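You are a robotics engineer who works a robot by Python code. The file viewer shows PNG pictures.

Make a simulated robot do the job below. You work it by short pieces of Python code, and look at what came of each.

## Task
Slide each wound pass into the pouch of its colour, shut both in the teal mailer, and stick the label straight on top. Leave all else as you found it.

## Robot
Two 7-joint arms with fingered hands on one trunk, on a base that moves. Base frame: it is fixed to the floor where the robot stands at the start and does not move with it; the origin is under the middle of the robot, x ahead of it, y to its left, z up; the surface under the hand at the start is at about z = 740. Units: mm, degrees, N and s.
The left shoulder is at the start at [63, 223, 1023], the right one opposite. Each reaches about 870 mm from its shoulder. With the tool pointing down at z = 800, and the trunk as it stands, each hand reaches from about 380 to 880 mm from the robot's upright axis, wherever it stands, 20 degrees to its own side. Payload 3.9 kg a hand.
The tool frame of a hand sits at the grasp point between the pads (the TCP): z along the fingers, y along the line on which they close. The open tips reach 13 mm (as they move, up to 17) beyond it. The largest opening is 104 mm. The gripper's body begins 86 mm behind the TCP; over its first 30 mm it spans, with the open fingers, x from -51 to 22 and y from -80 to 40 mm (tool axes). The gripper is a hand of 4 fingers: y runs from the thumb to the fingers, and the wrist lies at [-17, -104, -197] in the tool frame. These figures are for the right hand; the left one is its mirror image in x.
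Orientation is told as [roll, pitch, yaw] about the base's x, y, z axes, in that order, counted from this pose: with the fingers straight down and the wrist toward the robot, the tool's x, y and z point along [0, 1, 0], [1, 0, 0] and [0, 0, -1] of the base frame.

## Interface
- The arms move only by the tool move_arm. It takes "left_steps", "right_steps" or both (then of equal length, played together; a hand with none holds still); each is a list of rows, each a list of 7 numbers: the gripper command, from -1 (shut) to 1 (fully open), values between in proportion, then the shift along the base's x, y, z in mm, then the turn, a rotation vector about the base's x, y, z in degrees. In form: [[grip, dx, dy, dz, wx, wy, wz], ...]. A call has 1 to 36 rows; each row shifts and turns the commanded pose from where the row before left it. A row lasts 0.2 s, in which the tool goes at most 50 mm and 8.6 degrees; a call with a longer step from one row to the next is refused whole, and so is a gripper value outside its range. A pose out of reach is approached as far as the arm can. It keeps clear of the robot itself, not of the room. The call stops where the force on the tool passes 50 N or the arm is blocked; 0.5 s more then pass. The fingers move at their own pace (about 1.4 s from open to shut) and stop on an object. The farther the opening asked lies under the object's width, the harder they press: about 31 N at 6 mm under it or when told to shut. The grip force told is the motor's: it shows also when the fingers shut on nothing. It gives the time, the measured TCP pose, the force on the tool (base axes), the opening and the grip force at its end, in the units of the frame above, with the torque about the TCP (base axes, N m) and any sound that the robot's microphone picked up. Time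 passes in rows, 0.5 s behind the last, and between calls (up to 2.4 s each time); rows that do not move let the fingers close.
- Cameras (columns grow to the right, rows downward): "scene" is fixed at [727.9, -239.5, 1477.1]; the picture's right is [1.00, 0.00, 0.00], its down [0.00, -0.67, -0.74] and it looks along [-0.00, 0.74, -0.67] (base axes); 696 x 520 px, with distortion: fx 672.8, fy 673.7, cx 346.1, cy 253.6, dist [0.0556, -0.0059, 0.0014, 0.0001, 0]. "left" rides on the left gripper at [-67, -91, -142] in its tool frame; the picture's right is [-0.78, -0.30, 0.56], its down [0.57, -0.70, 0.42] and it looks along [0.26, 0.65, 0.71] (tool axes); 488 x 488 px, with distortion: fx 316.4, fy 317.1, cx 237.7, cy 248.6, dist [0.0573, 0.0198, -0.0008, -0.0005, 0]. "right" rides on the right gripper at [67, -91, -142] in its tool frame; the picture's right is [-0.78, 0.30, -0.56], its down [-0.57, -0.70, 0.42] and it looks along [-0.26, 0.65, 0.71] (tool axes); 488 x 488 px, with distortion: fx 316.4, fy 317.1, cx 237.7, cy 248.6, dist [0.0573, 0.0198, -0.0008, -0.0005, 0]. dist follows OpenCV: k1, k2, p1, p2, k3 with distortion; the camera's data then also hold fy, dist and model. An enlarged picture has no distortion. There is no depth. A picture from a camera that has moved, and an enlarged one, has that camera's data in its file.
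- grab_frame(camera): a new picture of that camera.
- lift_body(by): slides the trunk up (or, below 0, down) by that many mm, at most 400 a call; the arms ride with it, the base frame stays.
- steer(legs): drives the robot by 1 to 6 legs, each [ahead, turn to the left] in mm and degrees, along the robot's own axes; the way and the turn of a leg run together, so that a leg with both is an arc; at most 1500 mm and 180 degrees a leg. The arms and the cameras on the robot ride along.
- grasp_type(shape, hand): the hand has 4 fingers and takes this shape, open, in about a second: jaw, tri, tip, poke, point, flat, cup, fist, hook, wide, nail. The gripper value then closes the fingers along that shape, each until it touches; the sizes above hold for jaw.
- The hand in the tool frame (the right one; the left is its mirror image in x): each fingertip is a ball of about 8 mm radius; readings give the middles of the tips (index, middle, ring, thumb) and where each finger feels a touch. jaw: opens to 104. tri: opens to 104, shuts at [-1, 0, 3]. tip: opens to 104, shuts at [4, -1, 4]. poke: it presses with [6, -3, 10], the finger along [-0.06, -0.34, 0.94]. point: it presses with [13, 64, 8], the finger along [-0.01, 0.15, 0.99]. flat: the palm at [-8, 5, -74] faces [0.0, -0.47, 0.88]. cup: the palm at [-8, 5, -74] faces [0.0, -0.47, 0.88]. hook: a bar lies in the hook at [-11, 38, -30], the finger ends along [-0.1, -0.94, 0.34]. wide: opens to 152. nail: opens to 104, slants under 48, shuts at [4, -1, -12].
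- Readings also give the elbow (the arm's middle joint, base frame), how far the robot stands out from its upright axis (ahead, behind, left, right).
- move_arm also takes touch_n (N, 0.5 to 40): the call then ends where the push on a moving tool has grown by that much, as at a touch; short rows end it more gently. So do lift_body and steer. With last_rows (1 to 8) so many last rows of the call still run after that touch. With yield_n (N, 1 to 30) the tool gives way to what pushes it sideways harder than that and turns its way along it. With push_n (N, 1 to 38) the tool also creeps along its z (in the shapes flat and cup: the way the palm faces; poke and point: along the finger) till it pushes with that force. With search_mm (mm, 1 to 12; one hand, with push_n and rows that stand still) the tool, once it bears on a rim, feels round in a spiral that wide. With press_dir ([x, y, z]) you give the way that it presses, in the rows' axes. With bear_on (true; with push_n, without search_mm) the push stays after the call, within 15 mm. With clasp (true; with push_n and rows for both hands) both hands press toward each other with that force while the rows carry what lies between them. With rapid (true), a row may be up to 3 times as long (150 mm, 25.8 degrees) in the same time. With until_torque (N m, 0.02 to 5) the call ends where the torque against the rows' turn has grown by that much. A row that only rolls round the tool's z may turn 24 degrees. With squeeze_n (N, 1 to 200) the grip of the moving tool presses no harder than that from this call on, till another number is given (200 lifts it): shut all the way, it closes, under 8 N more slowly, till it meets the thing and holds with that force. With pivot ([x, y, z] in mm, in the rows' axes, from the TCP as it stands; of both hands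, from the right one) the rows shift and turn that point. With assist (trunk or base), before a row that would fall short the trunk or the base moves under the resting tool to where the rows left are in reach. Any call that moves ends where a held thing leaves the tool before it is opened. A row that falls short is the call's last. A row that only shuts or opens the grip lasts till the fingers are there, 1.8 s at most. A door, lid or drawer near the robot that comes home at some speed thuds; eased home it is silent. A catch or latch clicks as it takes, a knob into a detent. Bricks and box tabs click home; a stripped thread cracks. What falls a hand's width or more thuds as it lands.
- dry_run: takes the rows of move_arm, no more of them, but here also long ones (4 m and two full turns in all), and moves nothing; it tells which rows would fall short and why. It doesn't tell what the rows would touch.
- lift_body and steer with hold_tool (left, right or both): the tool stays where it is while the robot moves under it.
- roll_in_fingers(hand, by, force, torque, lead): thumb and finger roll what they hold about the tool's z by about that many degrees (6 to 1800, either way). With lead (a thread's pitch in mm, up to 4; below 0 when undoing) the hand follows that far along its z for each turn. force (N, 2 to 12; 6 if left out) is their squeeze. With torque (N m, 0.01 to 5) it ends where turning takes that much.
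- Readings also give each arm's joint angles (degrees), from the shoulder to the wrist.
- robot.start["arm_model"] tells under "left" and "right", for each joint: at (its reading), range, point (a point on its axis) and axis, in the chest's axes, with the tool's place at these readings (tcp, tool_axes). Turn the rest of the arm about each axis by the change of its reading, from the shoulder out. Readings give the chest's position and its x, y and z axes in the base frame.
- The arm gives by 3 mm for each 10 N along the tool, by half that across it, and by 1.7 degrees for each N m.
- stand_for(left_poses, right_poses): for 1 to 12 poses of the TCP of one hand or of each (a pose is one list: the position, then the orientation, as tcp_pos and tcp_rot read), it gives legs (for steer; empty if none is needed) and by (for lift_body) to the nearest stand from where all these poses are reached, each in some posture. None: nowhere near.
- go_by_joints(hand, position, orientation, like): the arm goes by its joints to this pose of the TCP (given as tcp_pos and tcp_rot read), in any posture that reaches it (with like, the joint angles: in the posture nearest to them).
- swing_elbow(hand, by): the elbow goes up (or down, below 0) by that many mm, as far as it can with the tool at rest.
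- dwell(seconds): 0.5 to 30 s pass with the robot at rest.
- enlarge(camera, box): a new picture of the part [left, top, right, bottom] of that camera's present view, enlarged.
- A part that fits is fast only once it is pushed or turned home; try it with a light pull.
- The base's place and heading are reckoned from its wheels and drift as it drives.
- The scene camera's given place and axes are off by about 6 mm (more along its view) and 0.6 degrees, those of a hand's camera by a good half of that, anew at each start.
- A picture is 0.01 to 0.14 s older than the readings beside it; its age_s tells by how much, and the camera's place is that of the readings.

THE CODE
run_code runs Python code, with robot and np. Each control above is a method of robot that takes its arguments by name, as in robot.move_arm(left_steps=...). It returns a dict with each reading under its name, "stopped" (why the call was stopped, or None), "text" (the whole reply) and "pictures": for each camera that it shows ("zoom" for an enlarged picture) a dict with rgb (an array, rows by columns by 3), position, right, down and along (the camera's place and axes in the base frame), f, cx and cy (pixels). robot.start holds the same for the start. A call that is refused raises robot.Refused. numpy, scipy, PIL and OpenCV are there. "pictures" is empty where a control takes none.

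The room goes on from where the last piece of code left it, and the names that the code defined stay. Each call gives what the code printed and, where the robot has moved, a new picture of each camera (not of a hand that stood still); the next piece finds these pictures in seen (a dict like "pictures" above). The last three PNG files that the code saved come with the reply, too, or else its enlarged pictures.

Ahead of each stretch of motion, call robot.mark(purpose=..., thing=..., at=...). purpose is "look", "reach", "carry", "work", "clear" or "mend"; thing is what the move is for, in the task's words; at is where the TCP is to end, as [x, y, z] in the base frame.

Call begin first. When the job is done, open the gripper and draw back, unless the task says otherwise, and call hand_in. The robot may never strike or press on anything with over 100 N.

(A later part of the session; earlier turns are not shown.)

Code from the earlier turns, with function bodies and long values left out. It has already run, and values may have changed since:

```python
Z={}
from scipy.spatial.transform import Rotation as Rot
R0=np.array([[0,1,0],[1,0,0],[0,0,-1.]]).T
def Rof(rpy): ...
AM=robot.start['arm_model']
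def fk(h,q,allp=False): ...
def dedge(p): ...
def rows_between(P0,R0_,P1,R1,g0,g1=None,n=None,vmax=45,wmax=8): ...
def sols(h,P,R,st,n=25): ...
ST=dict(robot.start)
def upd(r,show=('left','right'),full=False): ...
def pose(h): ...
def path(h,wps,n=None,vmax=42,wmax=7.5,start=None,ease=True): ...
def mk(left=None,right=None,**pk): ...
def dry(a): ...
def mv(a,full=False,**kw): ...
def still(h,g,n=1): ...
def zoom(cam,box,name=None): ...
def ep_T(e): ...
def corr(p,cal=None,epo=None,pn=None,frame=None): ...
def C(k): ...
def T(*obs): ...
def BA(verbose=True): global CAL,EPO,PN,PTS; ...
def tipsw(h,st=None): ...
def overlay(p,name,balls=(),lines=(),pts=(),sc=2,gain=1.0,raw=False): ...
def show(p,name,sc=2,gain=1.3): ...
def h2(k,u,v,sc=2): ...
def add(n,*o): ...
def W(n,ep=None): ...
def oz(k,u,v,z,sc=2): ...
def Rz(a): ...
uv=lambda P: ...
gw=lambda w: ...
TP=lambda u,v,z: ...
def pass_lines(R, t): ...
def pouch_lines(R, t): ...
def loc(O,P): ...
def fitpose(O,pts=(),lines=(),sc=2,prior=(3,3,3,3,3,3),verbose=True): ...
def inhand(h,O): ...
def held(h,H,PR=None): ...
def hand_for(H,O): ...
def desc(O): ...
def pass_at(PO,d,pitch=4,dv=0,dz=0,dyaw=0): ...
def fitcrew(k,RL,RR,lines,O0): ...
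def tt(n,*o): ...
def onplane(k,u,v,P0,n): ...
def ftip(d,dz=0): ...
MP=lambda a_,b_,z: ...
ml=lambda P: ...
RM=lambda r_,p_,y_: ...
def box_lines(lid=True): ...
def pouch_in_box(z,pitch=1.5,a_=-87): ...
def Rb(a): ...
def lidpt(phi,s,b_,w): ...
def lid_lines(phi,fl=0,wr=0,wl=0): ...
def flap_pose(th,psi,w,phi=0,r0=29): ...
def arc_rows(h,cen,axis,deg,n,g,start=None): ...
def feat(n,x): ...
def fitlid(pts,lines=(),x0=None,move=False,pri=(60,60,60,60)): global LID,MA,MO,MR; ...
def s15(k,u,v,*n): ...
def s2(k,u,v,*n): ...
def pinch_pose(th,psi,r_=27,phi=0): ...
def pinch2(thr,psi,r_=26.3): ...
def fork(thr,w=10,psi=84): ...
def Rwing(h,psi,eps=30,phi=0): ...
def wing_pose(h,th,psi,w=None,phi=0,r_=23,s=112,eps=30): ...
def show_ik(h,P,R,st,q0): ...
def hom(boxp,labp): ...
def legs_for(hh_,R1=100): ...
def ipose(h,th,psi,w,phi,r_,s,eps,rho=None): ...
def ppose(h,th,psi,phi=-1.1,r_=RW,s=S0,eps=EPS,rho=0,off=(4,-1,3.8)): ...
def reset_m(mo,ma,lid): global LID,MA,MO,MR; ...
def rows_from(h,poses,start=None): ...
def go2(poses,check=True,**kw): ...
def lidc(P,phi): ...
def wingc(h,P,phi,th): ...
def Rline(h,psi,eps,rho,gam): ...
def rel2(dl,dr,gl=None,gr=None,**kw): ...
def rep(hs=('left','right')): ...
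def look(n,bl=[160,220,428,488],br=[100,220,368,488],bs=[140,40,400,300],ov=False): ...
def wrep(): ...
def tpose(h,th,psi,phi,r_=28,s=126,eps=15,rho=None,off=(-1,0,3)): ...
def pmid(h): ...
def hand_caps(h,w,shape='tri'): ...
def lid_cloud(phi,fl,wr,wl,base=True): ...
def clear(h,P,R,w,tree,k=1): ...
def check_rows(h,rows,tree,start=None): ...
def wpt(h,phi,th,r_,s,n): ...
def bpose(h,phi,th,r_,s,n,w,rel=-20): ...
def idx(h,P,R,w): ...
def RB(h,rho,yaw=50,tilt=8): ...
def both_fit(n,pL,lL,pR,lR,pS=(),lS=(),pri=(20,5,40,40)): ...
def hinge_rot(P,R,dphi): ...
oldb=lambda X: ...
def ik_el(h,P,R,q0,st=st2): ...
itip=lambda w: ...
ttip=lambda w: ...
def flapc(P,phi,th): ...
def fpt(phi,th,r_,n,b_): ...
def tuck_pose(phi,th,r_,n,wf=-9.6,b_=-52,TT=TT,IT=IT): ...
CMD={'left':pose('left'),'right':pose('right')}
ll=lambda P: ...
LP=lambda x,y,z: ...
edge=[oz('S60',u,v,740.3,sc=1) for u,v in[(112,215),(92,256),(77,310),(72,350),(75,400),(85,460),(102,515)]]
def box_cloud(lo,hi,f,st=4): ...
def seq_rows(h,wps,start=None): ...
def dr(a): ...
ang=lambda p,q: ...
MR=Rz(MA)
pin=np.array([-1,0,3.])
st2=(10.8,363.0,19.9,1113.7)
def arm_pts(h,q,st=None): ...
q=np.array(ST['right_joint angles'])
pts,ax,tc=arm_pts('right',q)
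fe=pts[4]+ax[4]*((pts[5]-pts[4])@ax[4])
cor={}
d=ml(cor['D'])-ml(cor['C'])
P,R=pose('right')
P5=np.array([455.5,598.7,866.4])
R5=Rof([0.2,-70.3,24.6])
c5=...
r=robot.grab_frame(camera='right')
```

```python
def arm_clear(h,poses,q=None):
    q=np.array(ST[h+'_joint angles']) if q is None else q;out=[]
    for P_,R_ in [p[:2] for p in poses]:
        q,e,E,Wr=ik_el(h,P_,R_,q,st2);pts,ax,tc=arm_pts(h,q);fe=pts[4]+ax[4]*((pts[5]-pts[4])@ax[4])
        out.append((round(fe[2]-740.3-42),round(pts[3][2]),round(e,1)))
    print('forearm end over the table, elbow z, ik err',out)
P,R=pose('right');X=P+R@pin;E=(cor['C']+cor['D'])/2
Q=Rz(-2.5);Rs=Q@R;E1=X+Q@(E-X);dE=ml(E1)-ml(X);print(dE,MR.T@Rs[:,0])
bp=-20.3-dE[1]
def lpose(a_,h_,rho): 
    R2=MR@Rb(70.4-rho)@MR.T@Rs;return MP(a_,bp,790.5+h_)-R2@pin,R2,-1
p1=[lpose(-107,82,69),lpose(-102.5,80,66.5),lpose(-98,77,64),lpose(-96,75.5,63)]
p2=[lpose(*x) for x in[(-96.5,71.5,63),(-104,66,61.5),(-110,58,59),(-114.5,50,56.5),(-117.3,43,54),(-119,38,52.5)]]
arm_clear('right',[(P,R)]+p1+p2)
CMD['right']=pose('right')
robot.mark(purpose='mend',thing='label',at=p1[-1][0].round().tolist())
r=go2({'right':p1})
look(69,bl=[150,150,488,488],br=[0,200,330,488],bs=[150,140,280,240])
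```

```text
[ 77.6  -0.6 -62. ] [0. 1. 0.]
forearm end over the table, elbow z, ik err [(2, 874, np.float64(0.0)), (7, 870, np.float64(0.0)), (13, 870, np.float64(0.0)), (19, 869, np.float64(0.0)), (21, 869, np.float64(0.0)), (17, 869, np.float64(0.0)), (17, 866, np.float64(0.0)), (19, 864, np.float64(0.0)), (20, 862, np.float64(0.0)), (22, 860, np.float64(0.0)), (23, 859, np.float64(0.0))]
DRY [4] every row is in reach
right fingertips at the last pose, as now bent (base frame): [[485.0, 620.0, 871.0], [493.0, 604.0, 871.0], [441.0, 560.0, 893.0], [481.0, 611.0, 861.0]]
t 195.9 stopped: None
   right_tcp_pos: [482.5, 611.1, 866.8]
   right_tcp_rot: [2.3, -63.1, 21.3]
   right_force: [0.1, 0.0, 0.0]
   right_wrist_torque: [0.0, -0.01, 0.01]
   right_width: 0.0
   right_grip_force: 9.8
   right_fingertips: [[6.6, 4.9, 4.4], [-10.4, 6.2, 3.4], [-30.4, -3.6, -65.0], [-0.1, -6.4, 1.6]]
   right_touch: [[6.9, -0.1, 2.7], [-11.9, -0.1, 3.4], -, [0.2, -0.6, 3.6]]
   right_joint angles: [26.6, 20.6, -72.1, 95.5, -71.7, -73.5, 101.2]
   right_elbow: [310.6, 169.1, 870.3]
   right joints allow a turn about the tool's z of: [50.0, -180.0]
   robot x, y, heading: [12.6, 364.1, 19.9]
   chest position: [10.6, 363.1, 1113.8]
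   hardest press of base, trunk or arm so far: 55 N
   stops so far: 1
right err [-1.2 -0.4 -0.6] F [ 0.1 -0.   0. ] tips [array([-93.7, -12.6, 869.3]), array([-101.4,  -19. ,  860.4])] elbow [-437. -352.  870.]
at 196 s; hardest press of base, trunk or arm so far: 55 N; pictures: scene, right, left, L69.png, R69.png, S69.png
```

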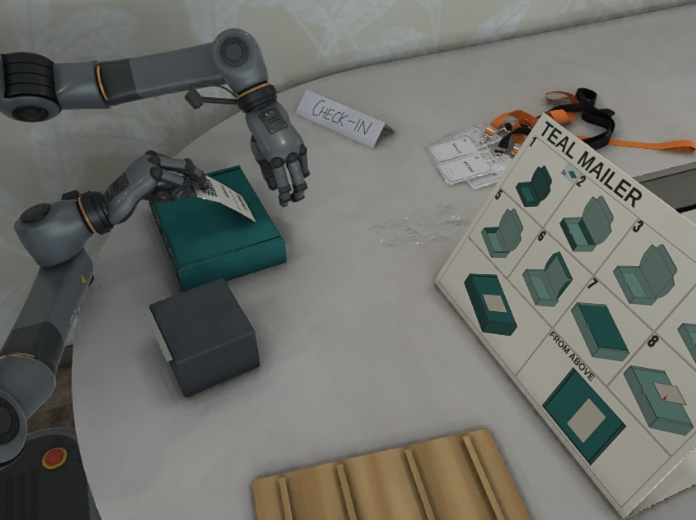

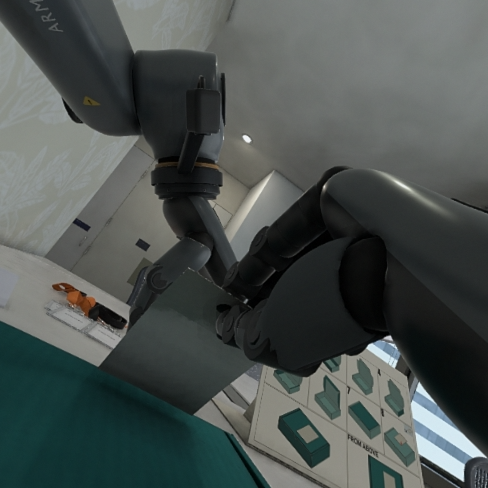

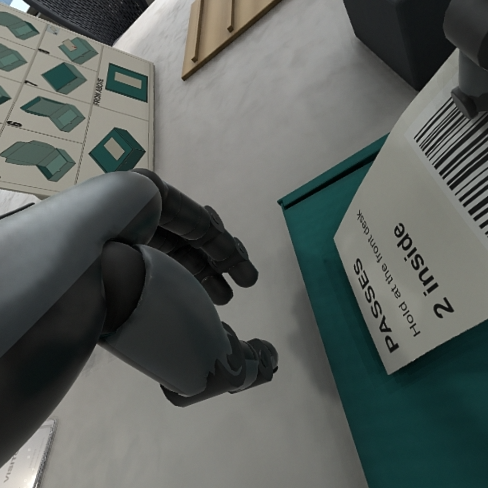

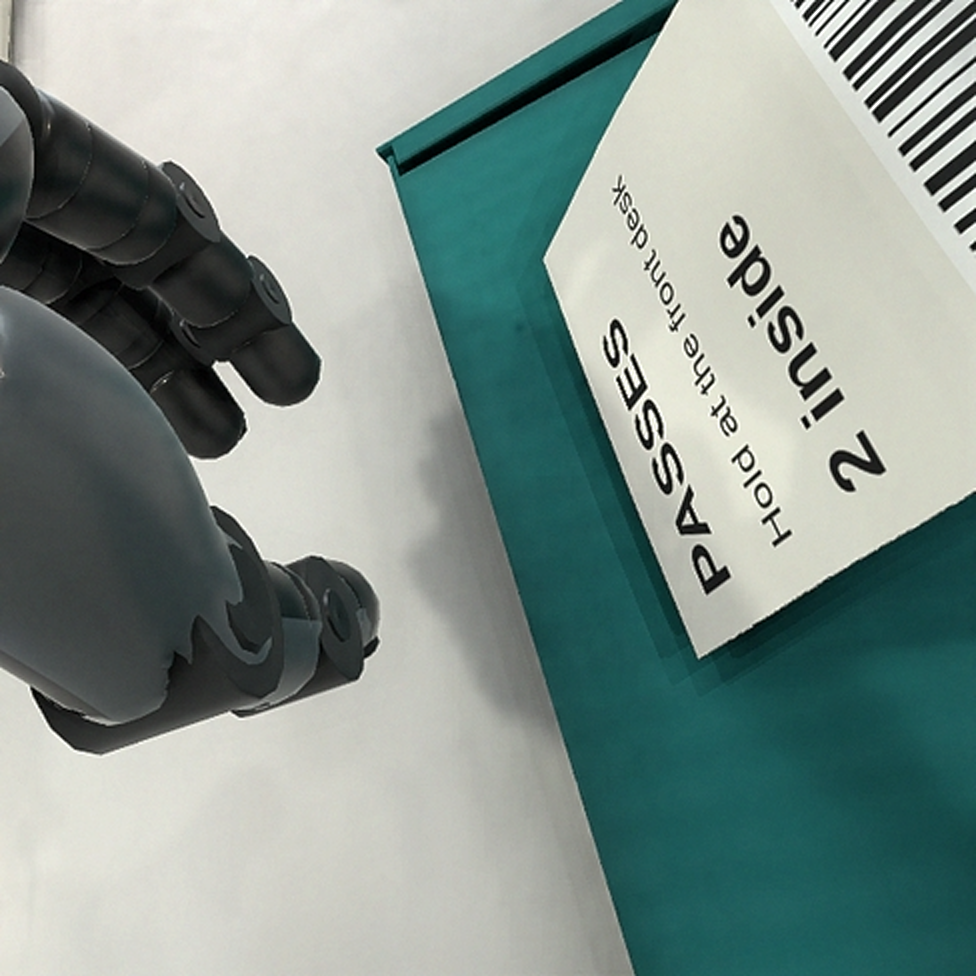

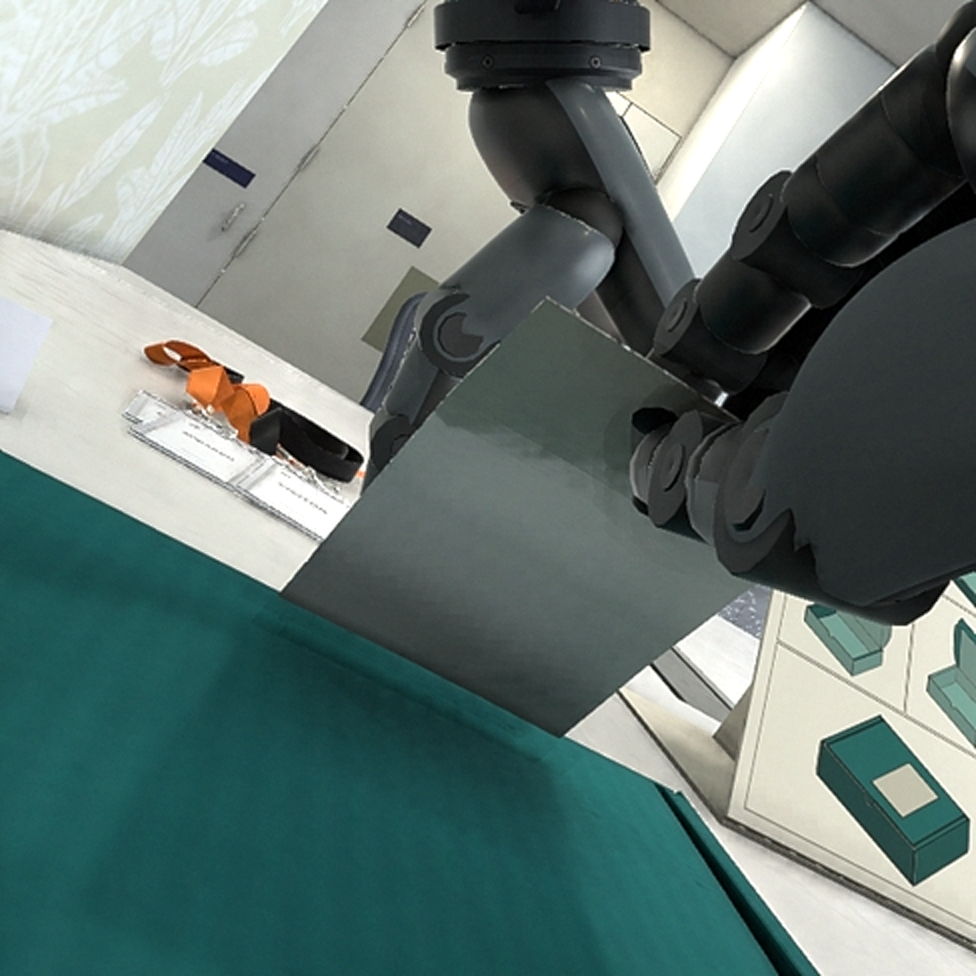

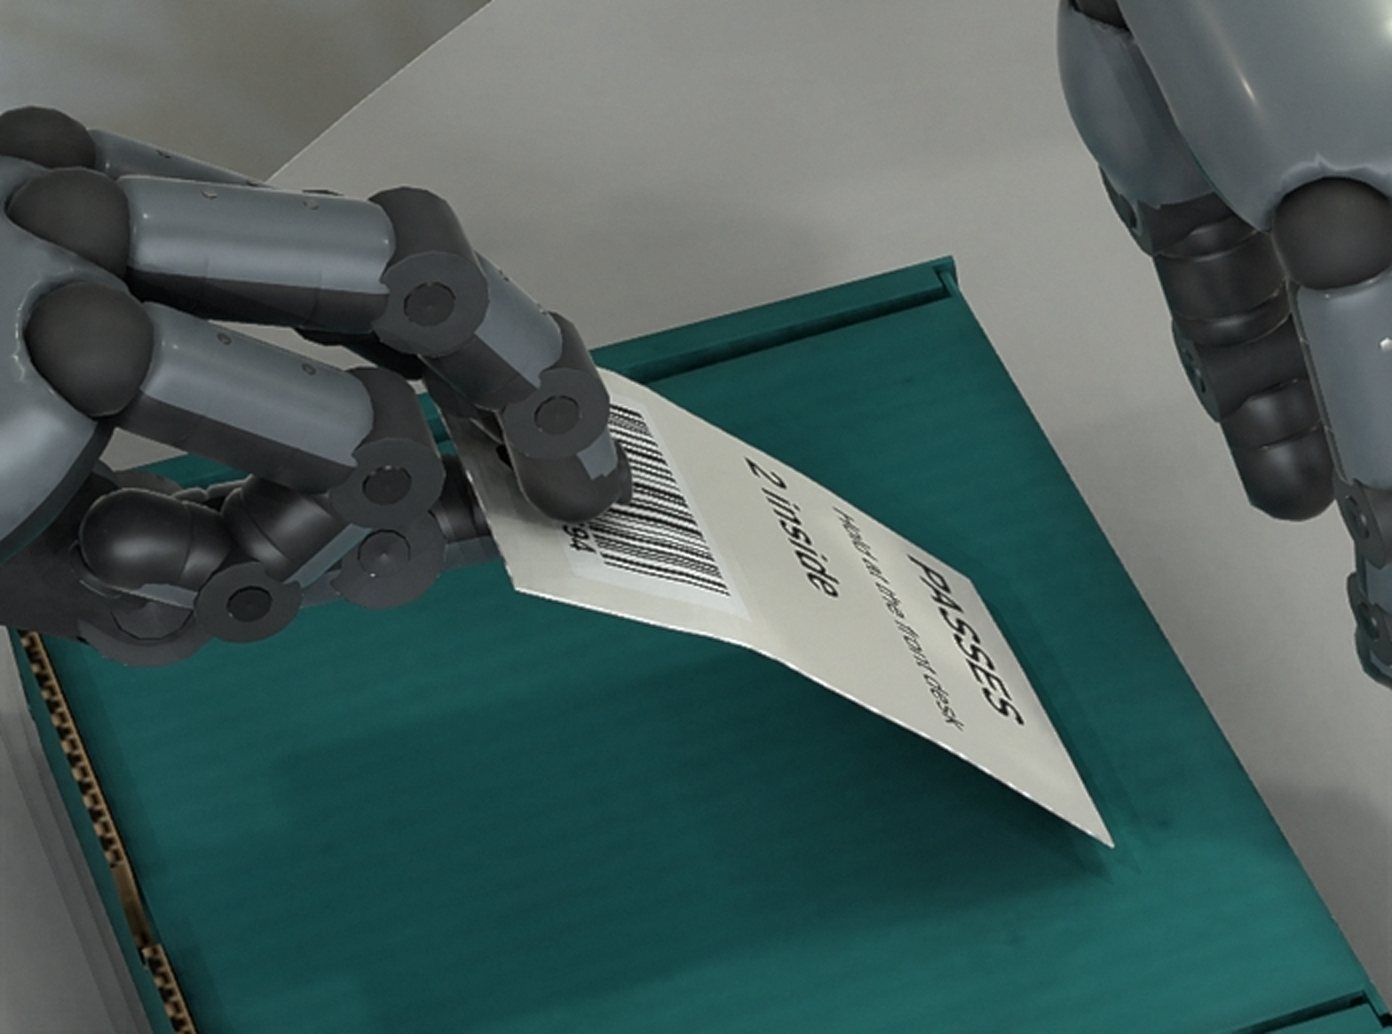

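```python
def far_edge(obs):
    global cor
    cor={}
    for n,o in obs.items():
        X,e=T(*[h2(*x) for x in o]);cor[n]=X;print(n,ml(X).round(1),np.round(e,1))
    d=ml(cor['D'])-ml(cor['C']);print('far edge',d,np.linalg.norm(d),'yaw',np.degrees(np.arctan2(-d[0],d[1])),'roll',np.degrees(np.arctan2(d[2],d[1])))
far_edge(dict(D=[('R69',279,594),('S69',972,579),('L69',697,660)],C=[('R69',561,737),('S69',1114,847),('L69',543,260)]))
P,R=pose('right');print('pinch',ml(P+R@pin))
for z in(869,870,871,872): print(z,'A',ml(oz('R69',547,296,z)).round(1),'B',ml(oz('S69',516,589,z)).round(1))
print([ml(oz('L69',u,v,794.5)).round(1) for u,v in[(543,260),(697,660)]],[ml(oz('L69',u,v,790)).round(1) for u,v in[(377,150),(398,177),(636,975)]])
```

```text
D [-25.6  17.6 795.3] [1.5 1.  0.6]
C [-26.5 -58.1 795.5] [1.4 1.2 0.4]
far edge [ 1.  75.7 -0.1] 75.69807185873834 yaw -0.7325115729743752 roll -0.09916528522226689
pinch [-97.2 -20.1 865.4]
869 A [-138.1   25.9  869. ] B [-108.7  -54.8  869. ]
870 A [-130.6   24.5  870. ] B [-108.9  -56.2  870. ]
871 A [-123.   23.  871.] B [-109.1  -57.5  871. ]
872 A [-115.4   21.6  872. ] B [-109.3  -58.9  872. ]
[array([-26.6, -59.1, 794.5]), array([-25.5,  16.9, 794.5])] [array([   1.3, -112.4,  790. ]), array([  -1.8, -101.3,  790. ]), array([ -0.5,  52.9, 790. ])]
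at 196 s; hardest press of base, trunk or arm so far: 55 N; pictures: none, as the robot has not moved
```

```python
P,R=pose('right');Rs=Rz(0.4)@R;bp=-20.6
def lpose(a_,h_,rho): 
    R2=MR@Rb(63-rho)@MR.T@Rs;return MP(a_,bp,790.5+h_)-R2@pin,R2,-1
p2=[lpose(*x) for x in[(-98,71,62.7),(-104,66,61),(-109.5,59,58.5),(-113.5,52,56.3),(-116.3,45.5,54.2),(-118,40.5,52.6),(-118.6,38,52),(-118.6,38,52)]]
arm_clear('right',p2)
WT=30;RLt=MR@Rz(-80)@R0;PLt=MP(-44,-20,815);Pl,Rl=pose('left')
pl=[(Pl+MR@[-2,0,2],Rl,gw(WT)),(MP(24,-24,824),RLt,gw(WT)),(MP(14,-23,827),RLt,gw(WT)),(MP(2,-22,828),RLt,gw(WT)),(MP(-13,-21,826),RLt,gw(WT)),(MP(-28,-20,822),RLt,gw(WT)),(MP(-39,-20,817),RLt,gw(WT)),(PLt,RLt,gw(WT))]
CMD={'left':pose('left'),'right':pose('right')}
robot.mark(purpose='carry',thing='label',at=p2[-1][0].round().tolist())
r=go2({'left':pl,'right':p2})
look(70,bl=[150,150,488,488],br=[0,200,330,488],bs=[150,140,280,240])
```

```text
forearm end over the table, elbow z, ik err [(18, 868, np.float64(0.0)), (19, 866, np.float64(0.0)), (21, 864, np.float64(0.0)), (22, 862, np.float64(0.0)), (24, 860, np.float64(0.0)), (25, 859, np.float64(0.0)), (25, 859, np.float64(0.0)), (25, 859, np.float64(0.0))]
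DRY [8, 8] every row is in reach
left fingertips at the last pose, as now bent (base frame): [[539.0, 608.0, 812.0], [556.0, 619.0, 812.0], [554.0, 655.0, 870.0], [520.0, 654.0, 813.0]]
right fingertips at the last pose, as now bent (base frame): [[466.0, 612.0, 833.0], [474.0, 595.0, 834.0], [427.0, 553.0, 867.0], [461.0, 602.0, 825.0]]
t 198.0 stopped: None
   left_tcp_pos: [535.3, 633.7, 815.2]
   left_tcp_rot: [0.1, -0.4, -55.6]
   left_force: [1.1, -0.7, 0.8]
   left_wrist_torque: [0.03, 0.01, -0.01]
   left_width: 29.5
   left_grip_force: 0.0
   left_fingertips: [[-9.1, 22.7, 3.7], [10.8, 22.6, 3.3], [29.1, -7.3, -52.7], [0.0, -23.5, 3.4]]
   left_joint angles: [36.7, 28.5, -18.8, 76.0, -111.9, 80.5, 125.8]
   left_elbow: [157.8, 767.4, 928.7]
   right_tcp_pos: [464.4, 602.2, 831.1]
   right_tcp_rot: [1.2, -52.0, 22.8]
   right_force: [0.7, 0.1, -0.4]
   right_wrist_torque: [0.0, 0.01, -0.01]
   right_width: 0.0
   right_grip_force: 9.8
   right_fingertips: [[6.6, 4.9, 4.4], [-10.4, 6.2, 3.4], [-30.4, -3.6, -65.0], [-0.1, -6.4, 1.6]]
   right_touch: [[7.3, 0.5, 3.0], [-11.9, -0.5, 2.5], -, [-0.3, 0.4, 3.1]]
   right_joint angles: [22.1, 20.4, -71.9, 99.9, -63.4, -72.2, 94.3]
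   right_elbow: [294.1, 157.2, 857.0]
   left joints allow a turn about the tool's z of: [310.0, -50.0]
   right joints allow a turn about the tool's z of: [50.0, -160.0]
   robot x, y, heading: [12.6, 364.1, 19.9]
   chest position: [10.6, 363.1, 1113.8]
   hardest press of base, trunk or arm so far: 55 N
   stops so far: 1
left err [1.5 0.  0.2] F [ 0.7 -1.1  0.8] tips [array([-47.3, -44. , 811.6]), array([-46.7,   3.1, 811.6])] elbow [-332.  256.  929.]
right err [ 0.9 -0.2  0.7] F [ 0.7 -0.2 -0.4] tips [array([-113.5,  -13.2,  832.3]), array([-122.7,  -19.8,  825.1])] elbow [-457. -356.  857.]
at 198 s; hardest press of base, trunk or arm so far: 55 N; pictures: scene, right, left, L70.png, R70.png, S70.png
```

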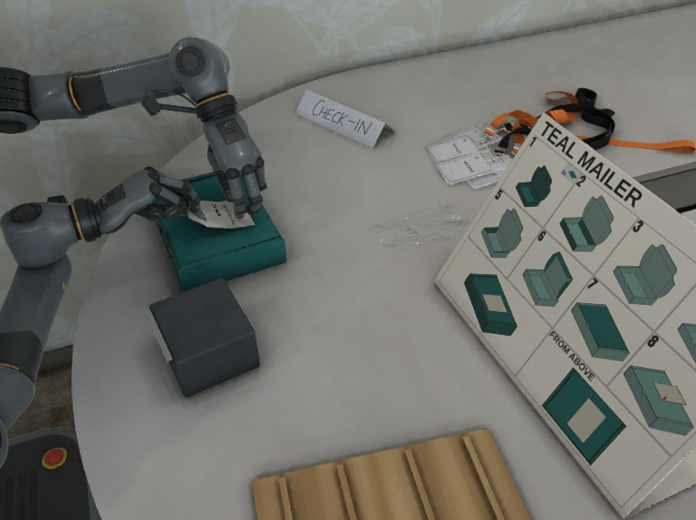

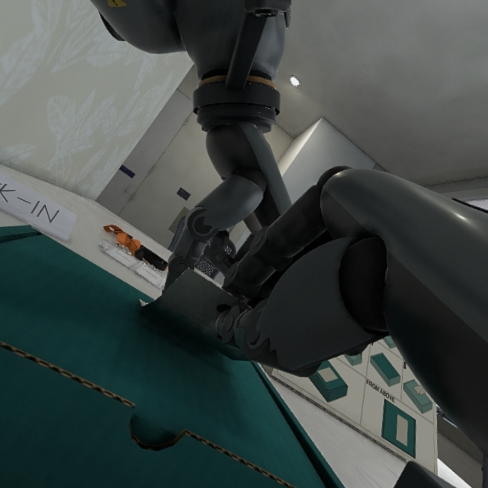

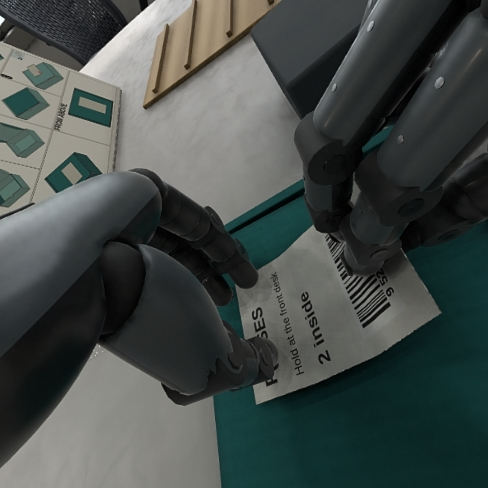

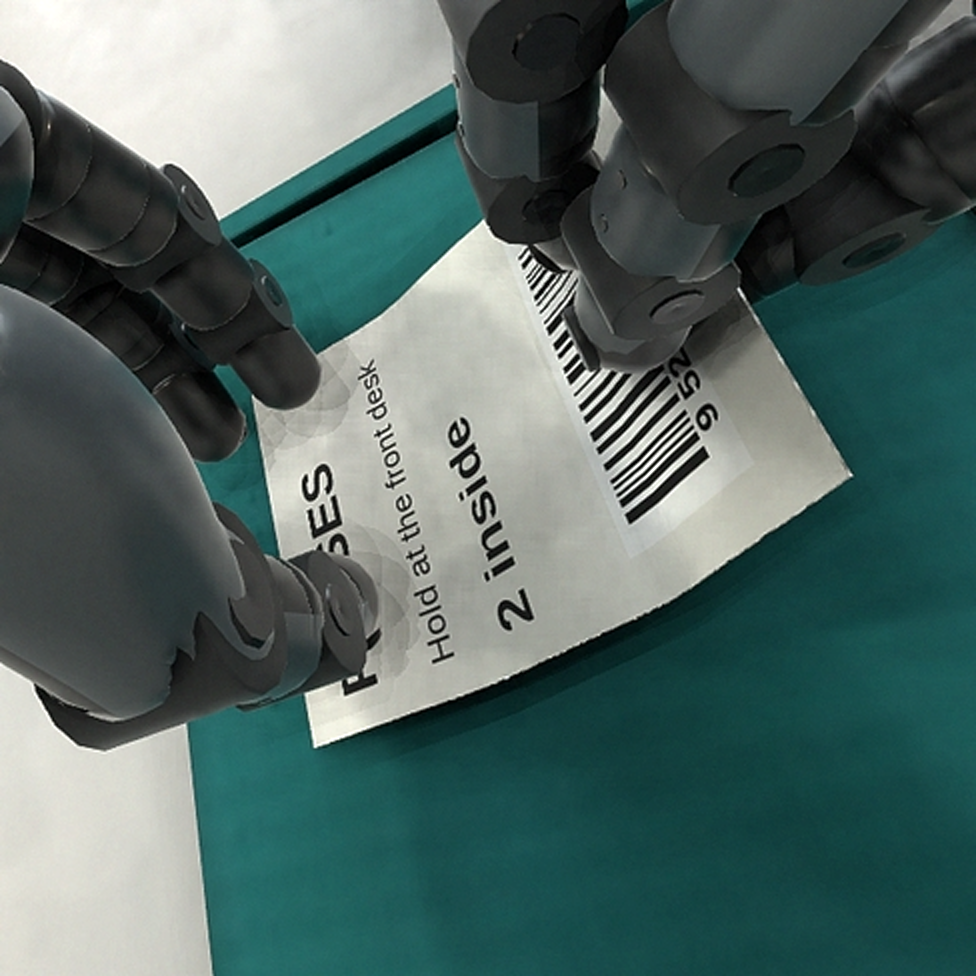

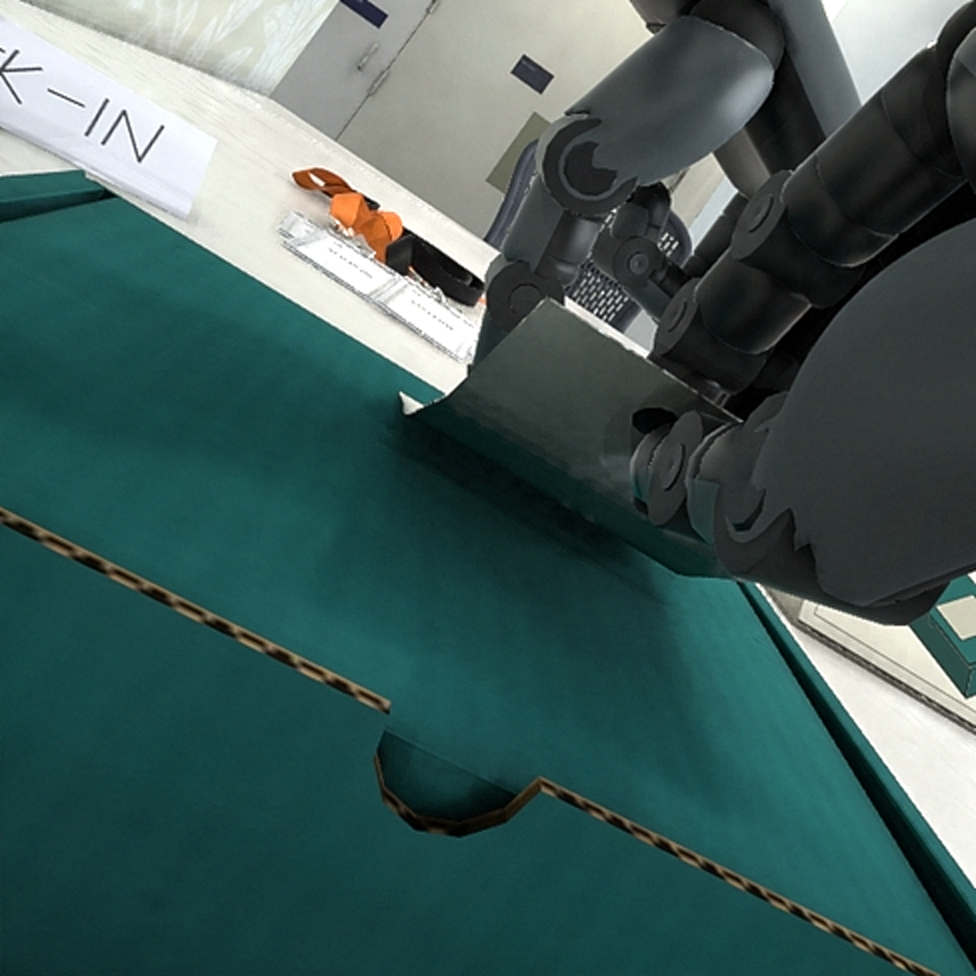

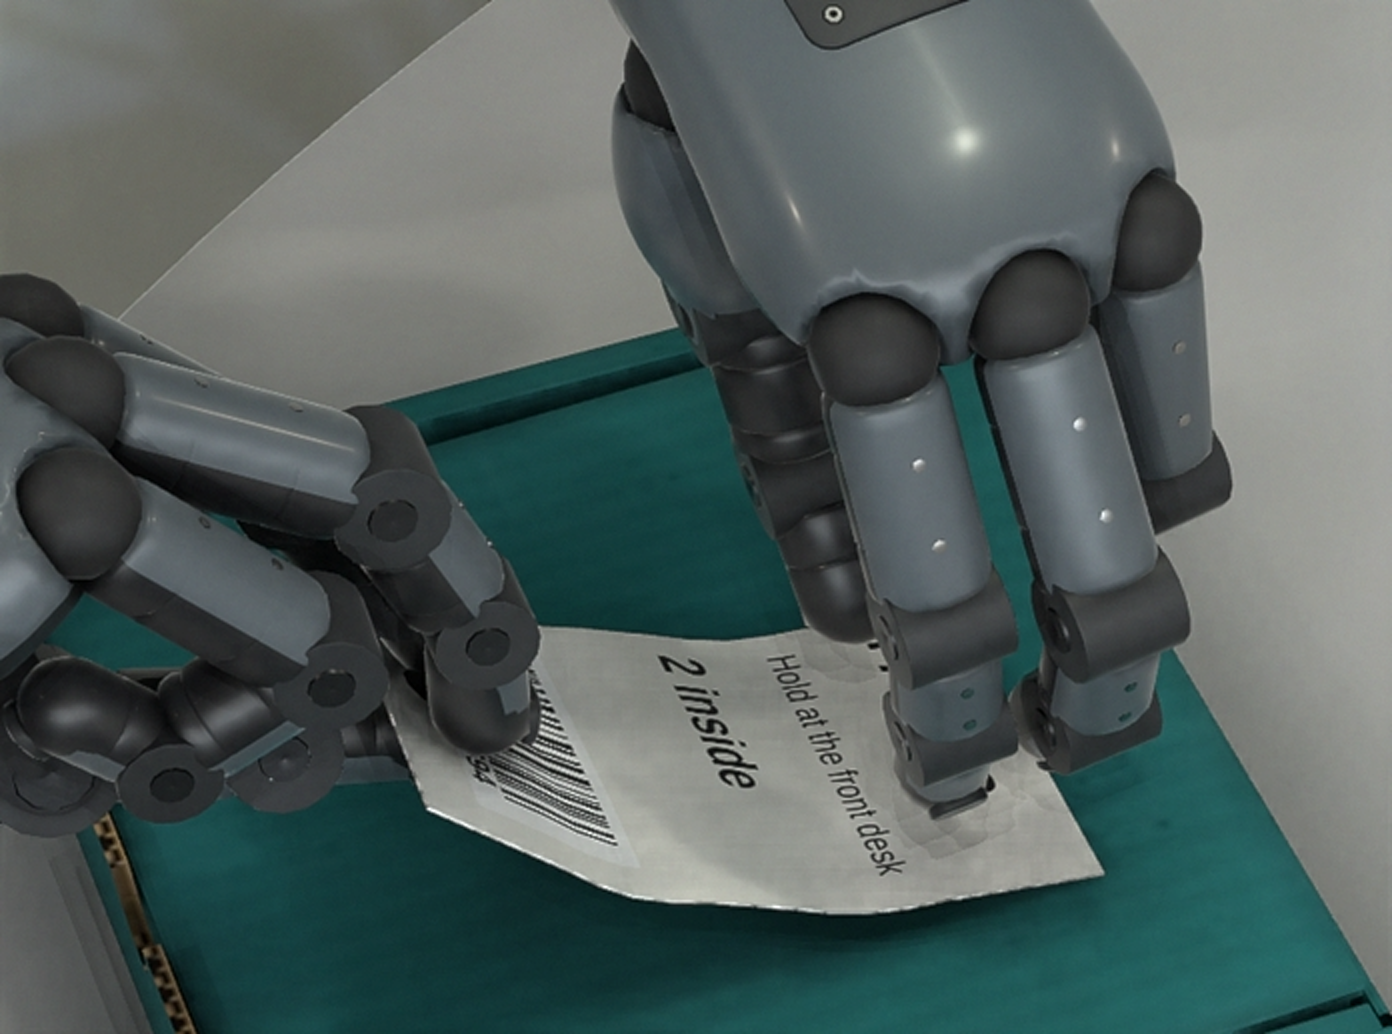

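```python
import inspect
rep()
look(71,None,None,None) if False else None
print([k for k in Z.keys()][-10:])
```

```text
left TCP [-42.5 -20.  815.2] F [ 0.7 -1.1  0.8] tips [array([-47.3, -44. , 811.6]), array([-46.7,   3.1, 811.6])] elbow [-332.  256.  929.]
right TCP [-120.   -19.8  831.1] F [ 0.7 -0.2 -0.4] tips [array([-113.5,  -13.2,  832.3]), array([-122.7,  -19.8,  825.1])] elbow [-457. -356.  857.]
['S67', 'L68', 'R68', 'S68', 'L69', 'R69', 'S69', 'L70', 'R70', 'S70']
at 198 s; hardest press of base, trunk or arm so far: 55 N; pictures: none, as the robot has not moved
```

```python
for k in ['L70','R70','S70']:
    show(Z[k],k+'.png',2,1.6)
far_edge({'D':[('L70',313,748),('S70',1030,835)]}) if False else None
print(Z['L70']['rgb'].shape,Z['R70']['rgb'].shape,Z['S70']['rgb'].shape)
print('D',ml(oz('L70',313,748,790.0)),'C',ml(oz('S70',1104,876,790.0)))
```

```text
(488, 488, 3) (488, 488, 3) (517, 696, 3)
D [-28.3  18.3 790. ] C [-29.3 -59.4 790. ]
at 198 s; hardest press of base, trunk or arm so far: 55 N; pictures: L70.png, R70.png, S70.png
```

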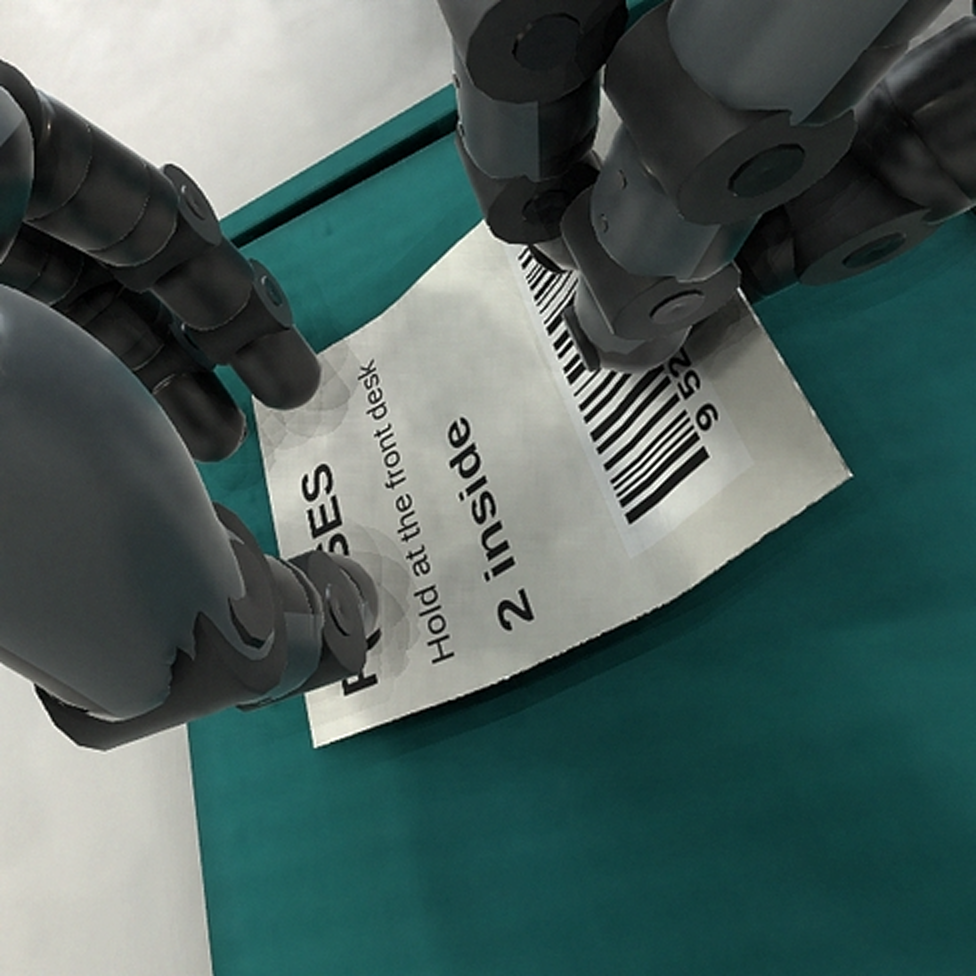

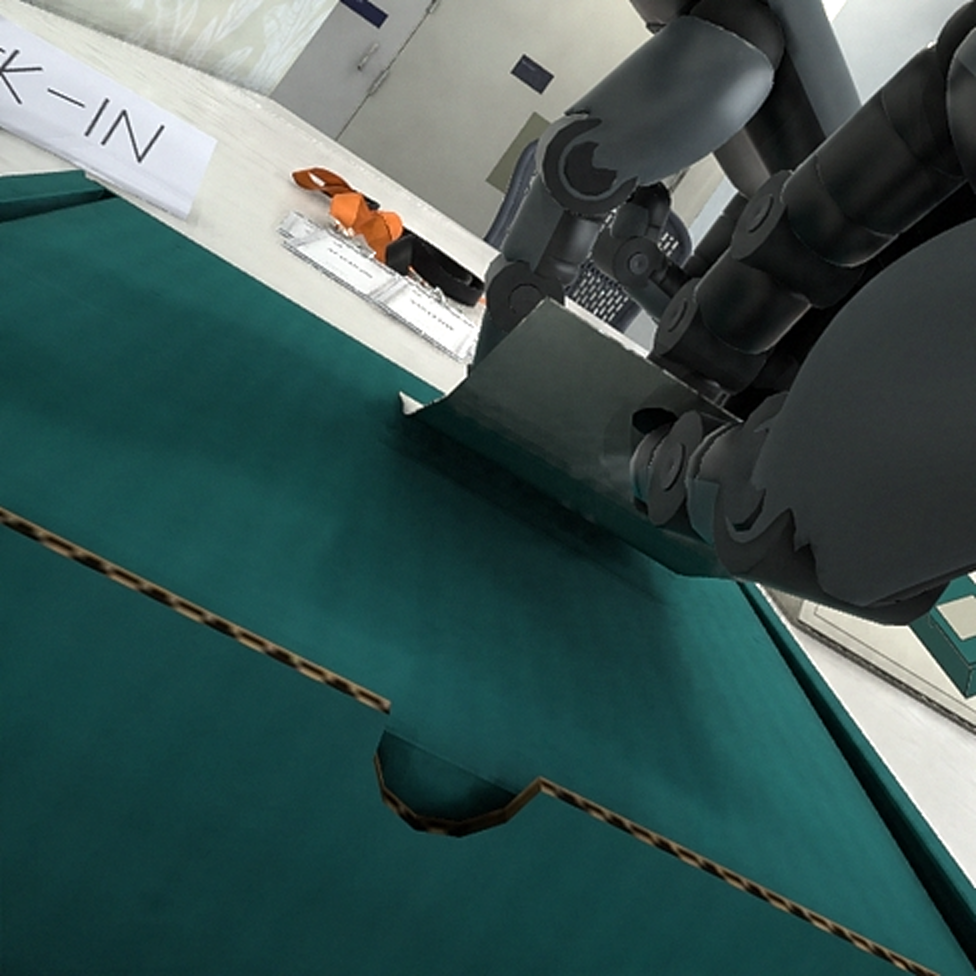

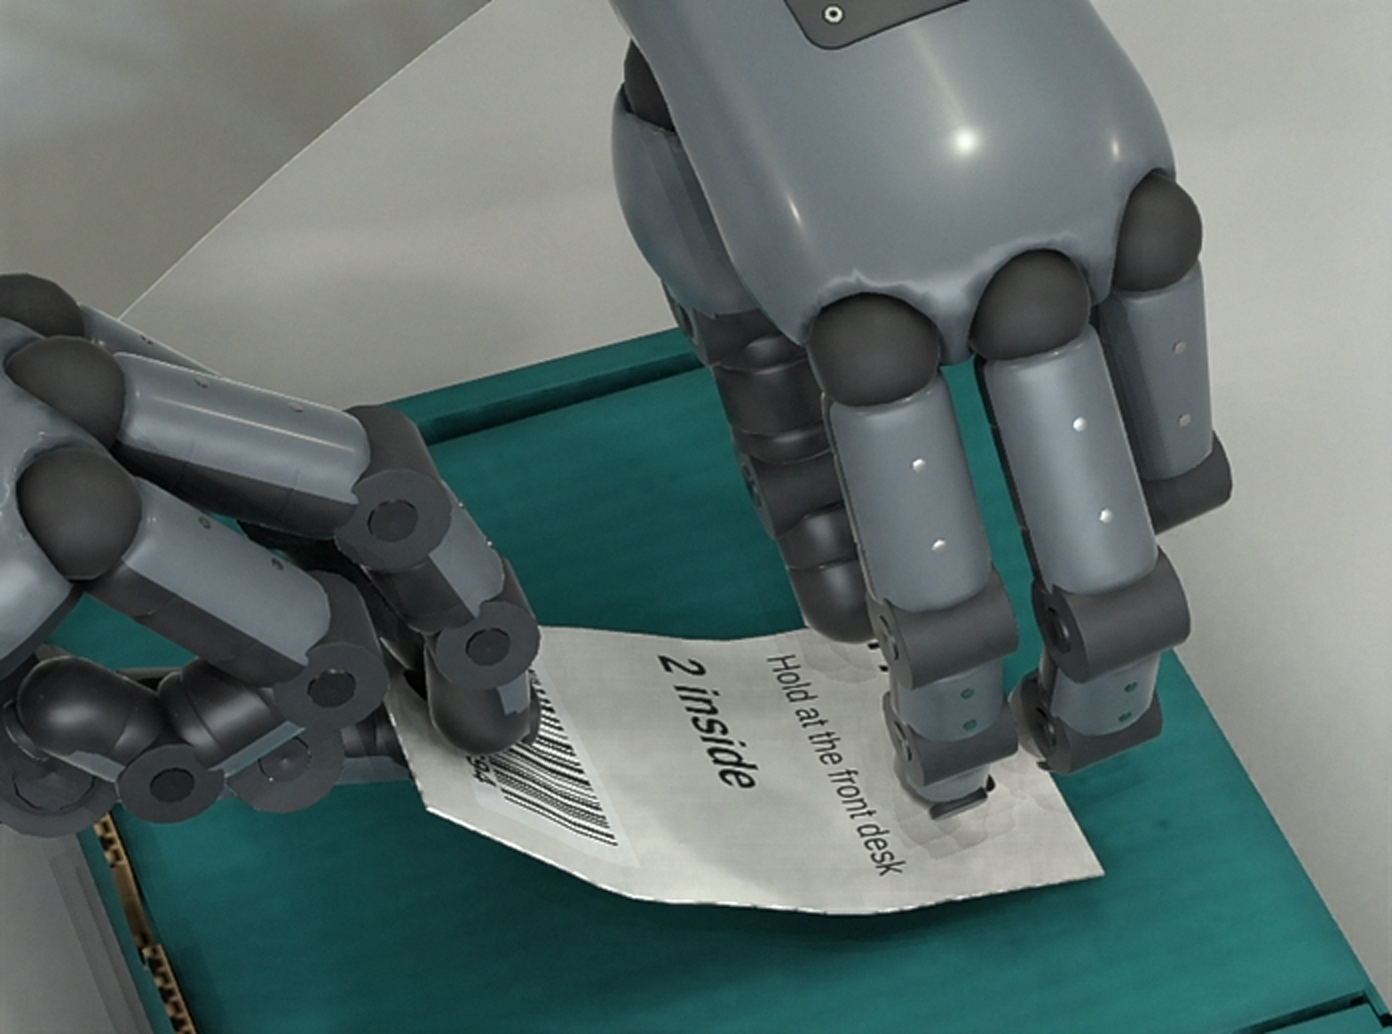

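```python
robot.mark(purpose='work',thing='label',at=MP(-42.5,-20,800).round().tolist())
r=rel2([[0,0,-4]]*2+[[0,0,-2.5]]*5,None,touch_n=9)
print(r['text'])
look(71)
```

```text
t 200.0 stopped: stopped in row 7 (left hand): the force on the tool changed by as much as was asked; the commanded pose now lies on the row's line, as far along as the tool got
   left_tcp_pos: [534.9, 631.8, 804.4]
   left_tcp_rot: [0.1, -0.3, -55.6]
   left_force: [0.5, 0.1, 1.3]
   left_wrist_torque: [0.03, 0.03, -0.01]
   left_width: 29.2
   left_grip_force: 0.1
   left_fingertips: [[-9.1, 22.7, 3.7], [10.8, 22.6, 3.3], [29.1, -7.3, -52.7], [0.6, -22.6, 2.8]]
   left_touch: [-, -, -, [-2.7, -27.0, 12.9]]
   left_joint angles: [36.1, 28.2, -19.4, 75.2, -112.0, 79.3, 124.9]
   left_elbow: [156.1, 767.1, 926.8]
   left joints allow a turn about the tool's z of: [110.0, -50.0]
   robot x, y, heading: [12.6, 364.1, 19.9]
   chest position: [10.4, 363.1, 1113.7]
   hardest press of base, trunk or arm so far: 55 N
   stops so far: 1
   stopped in row 7 (left hand): the force on the tool changed by as much as was asked; the commanded pose now lies on the row's line, as far along as the tool got
left TCP [-43.6 -21.6 804.4] F [ 0.5 -0.1  1.3] tips [array([-48.5, -45.5, 800.8]), array([-47. ,   0.8, 801.5])] elbow [-334.  257.  927.]
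time: 200.0
left_tcp_pos: [534.9, 631.8, 804.4]
left_tcp_rot: [0.1, -0.3, -55.6]
left_force: [0.5, 0.1, 1.3]
left_wrist_torque: [0.03, 0.03, -0.01]
left_width: 29.2
left_grip_force: 0.1
left_shape: tri
left_fingertips: [[-9.1, 22.7, 3.7], [10.8, 22.6, 3.3], [29.1, -7.3, -52.7], [0.6, -22.6, 2.8]]
left_touch: [-, -, -, [-2.7, -27.0, 12.9]]
left_joint angles: [36.1, 28.2, -19.4, 75.2, -112.0, 79.3, 124.9]
left_elbow: [156.1, 767.1, 926.8]
right_tcp_pos: [464.3, 602.3, 831.2]
right_tcp_rot: [1.2, -52.0, 22.8]
right_force: [0.7, 0.6, -0.5]
right_wrist_torque: [-0.03, 0.03, -0.01]
right_width: 0.0
right_grip_force: 10.2
right_shape: tri
right_fingertips: [[6.5, 5.5, 3.1], [-10.4, 6.2, 3.4], [-30.4, -3.6, -65.0], [-0.1, -6.4, 1.6]]
right_touch: [[7.0, -0.7, 3.4], [-12.1, 0.1, 1.8], -, [-0.2, -1.3, 3.5]]
right_joint angles: [22.1, 20.4, -71.9, 99.8, -63.4, -72.2, 94.3]
right_elbow: [294.1, 157.2, 857.0]
left joints allow a turn about the tool's z of: [110.0, -50.0]
trunk travel left (down, up): [-567.0, 373.0]
robot x, y, heading: [12.6, 364.1, 19.9]
stands out: [638.0, 237.0, 405.0, 352.0]
chest position: [10.4, 363.1, 1113.7]
chest axes: [[0.941, 0.3383, 0.0], [-0.3383, 0.941, -0.0002], [-0.0001, 0.0001, 1.0]]
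hardest press of base, trunk or arm so far: 55 N
stops so far: 1
stopped in row 7 (left hand): the force on the tool changed by as much as was asked; the commanded pose now lies on the row's line, as far along as the tool got
at 200 s; hardest press of base, trunk or arm so far: 55 N; pictures: scene, left, L71.png, R71.png, S71.png
```

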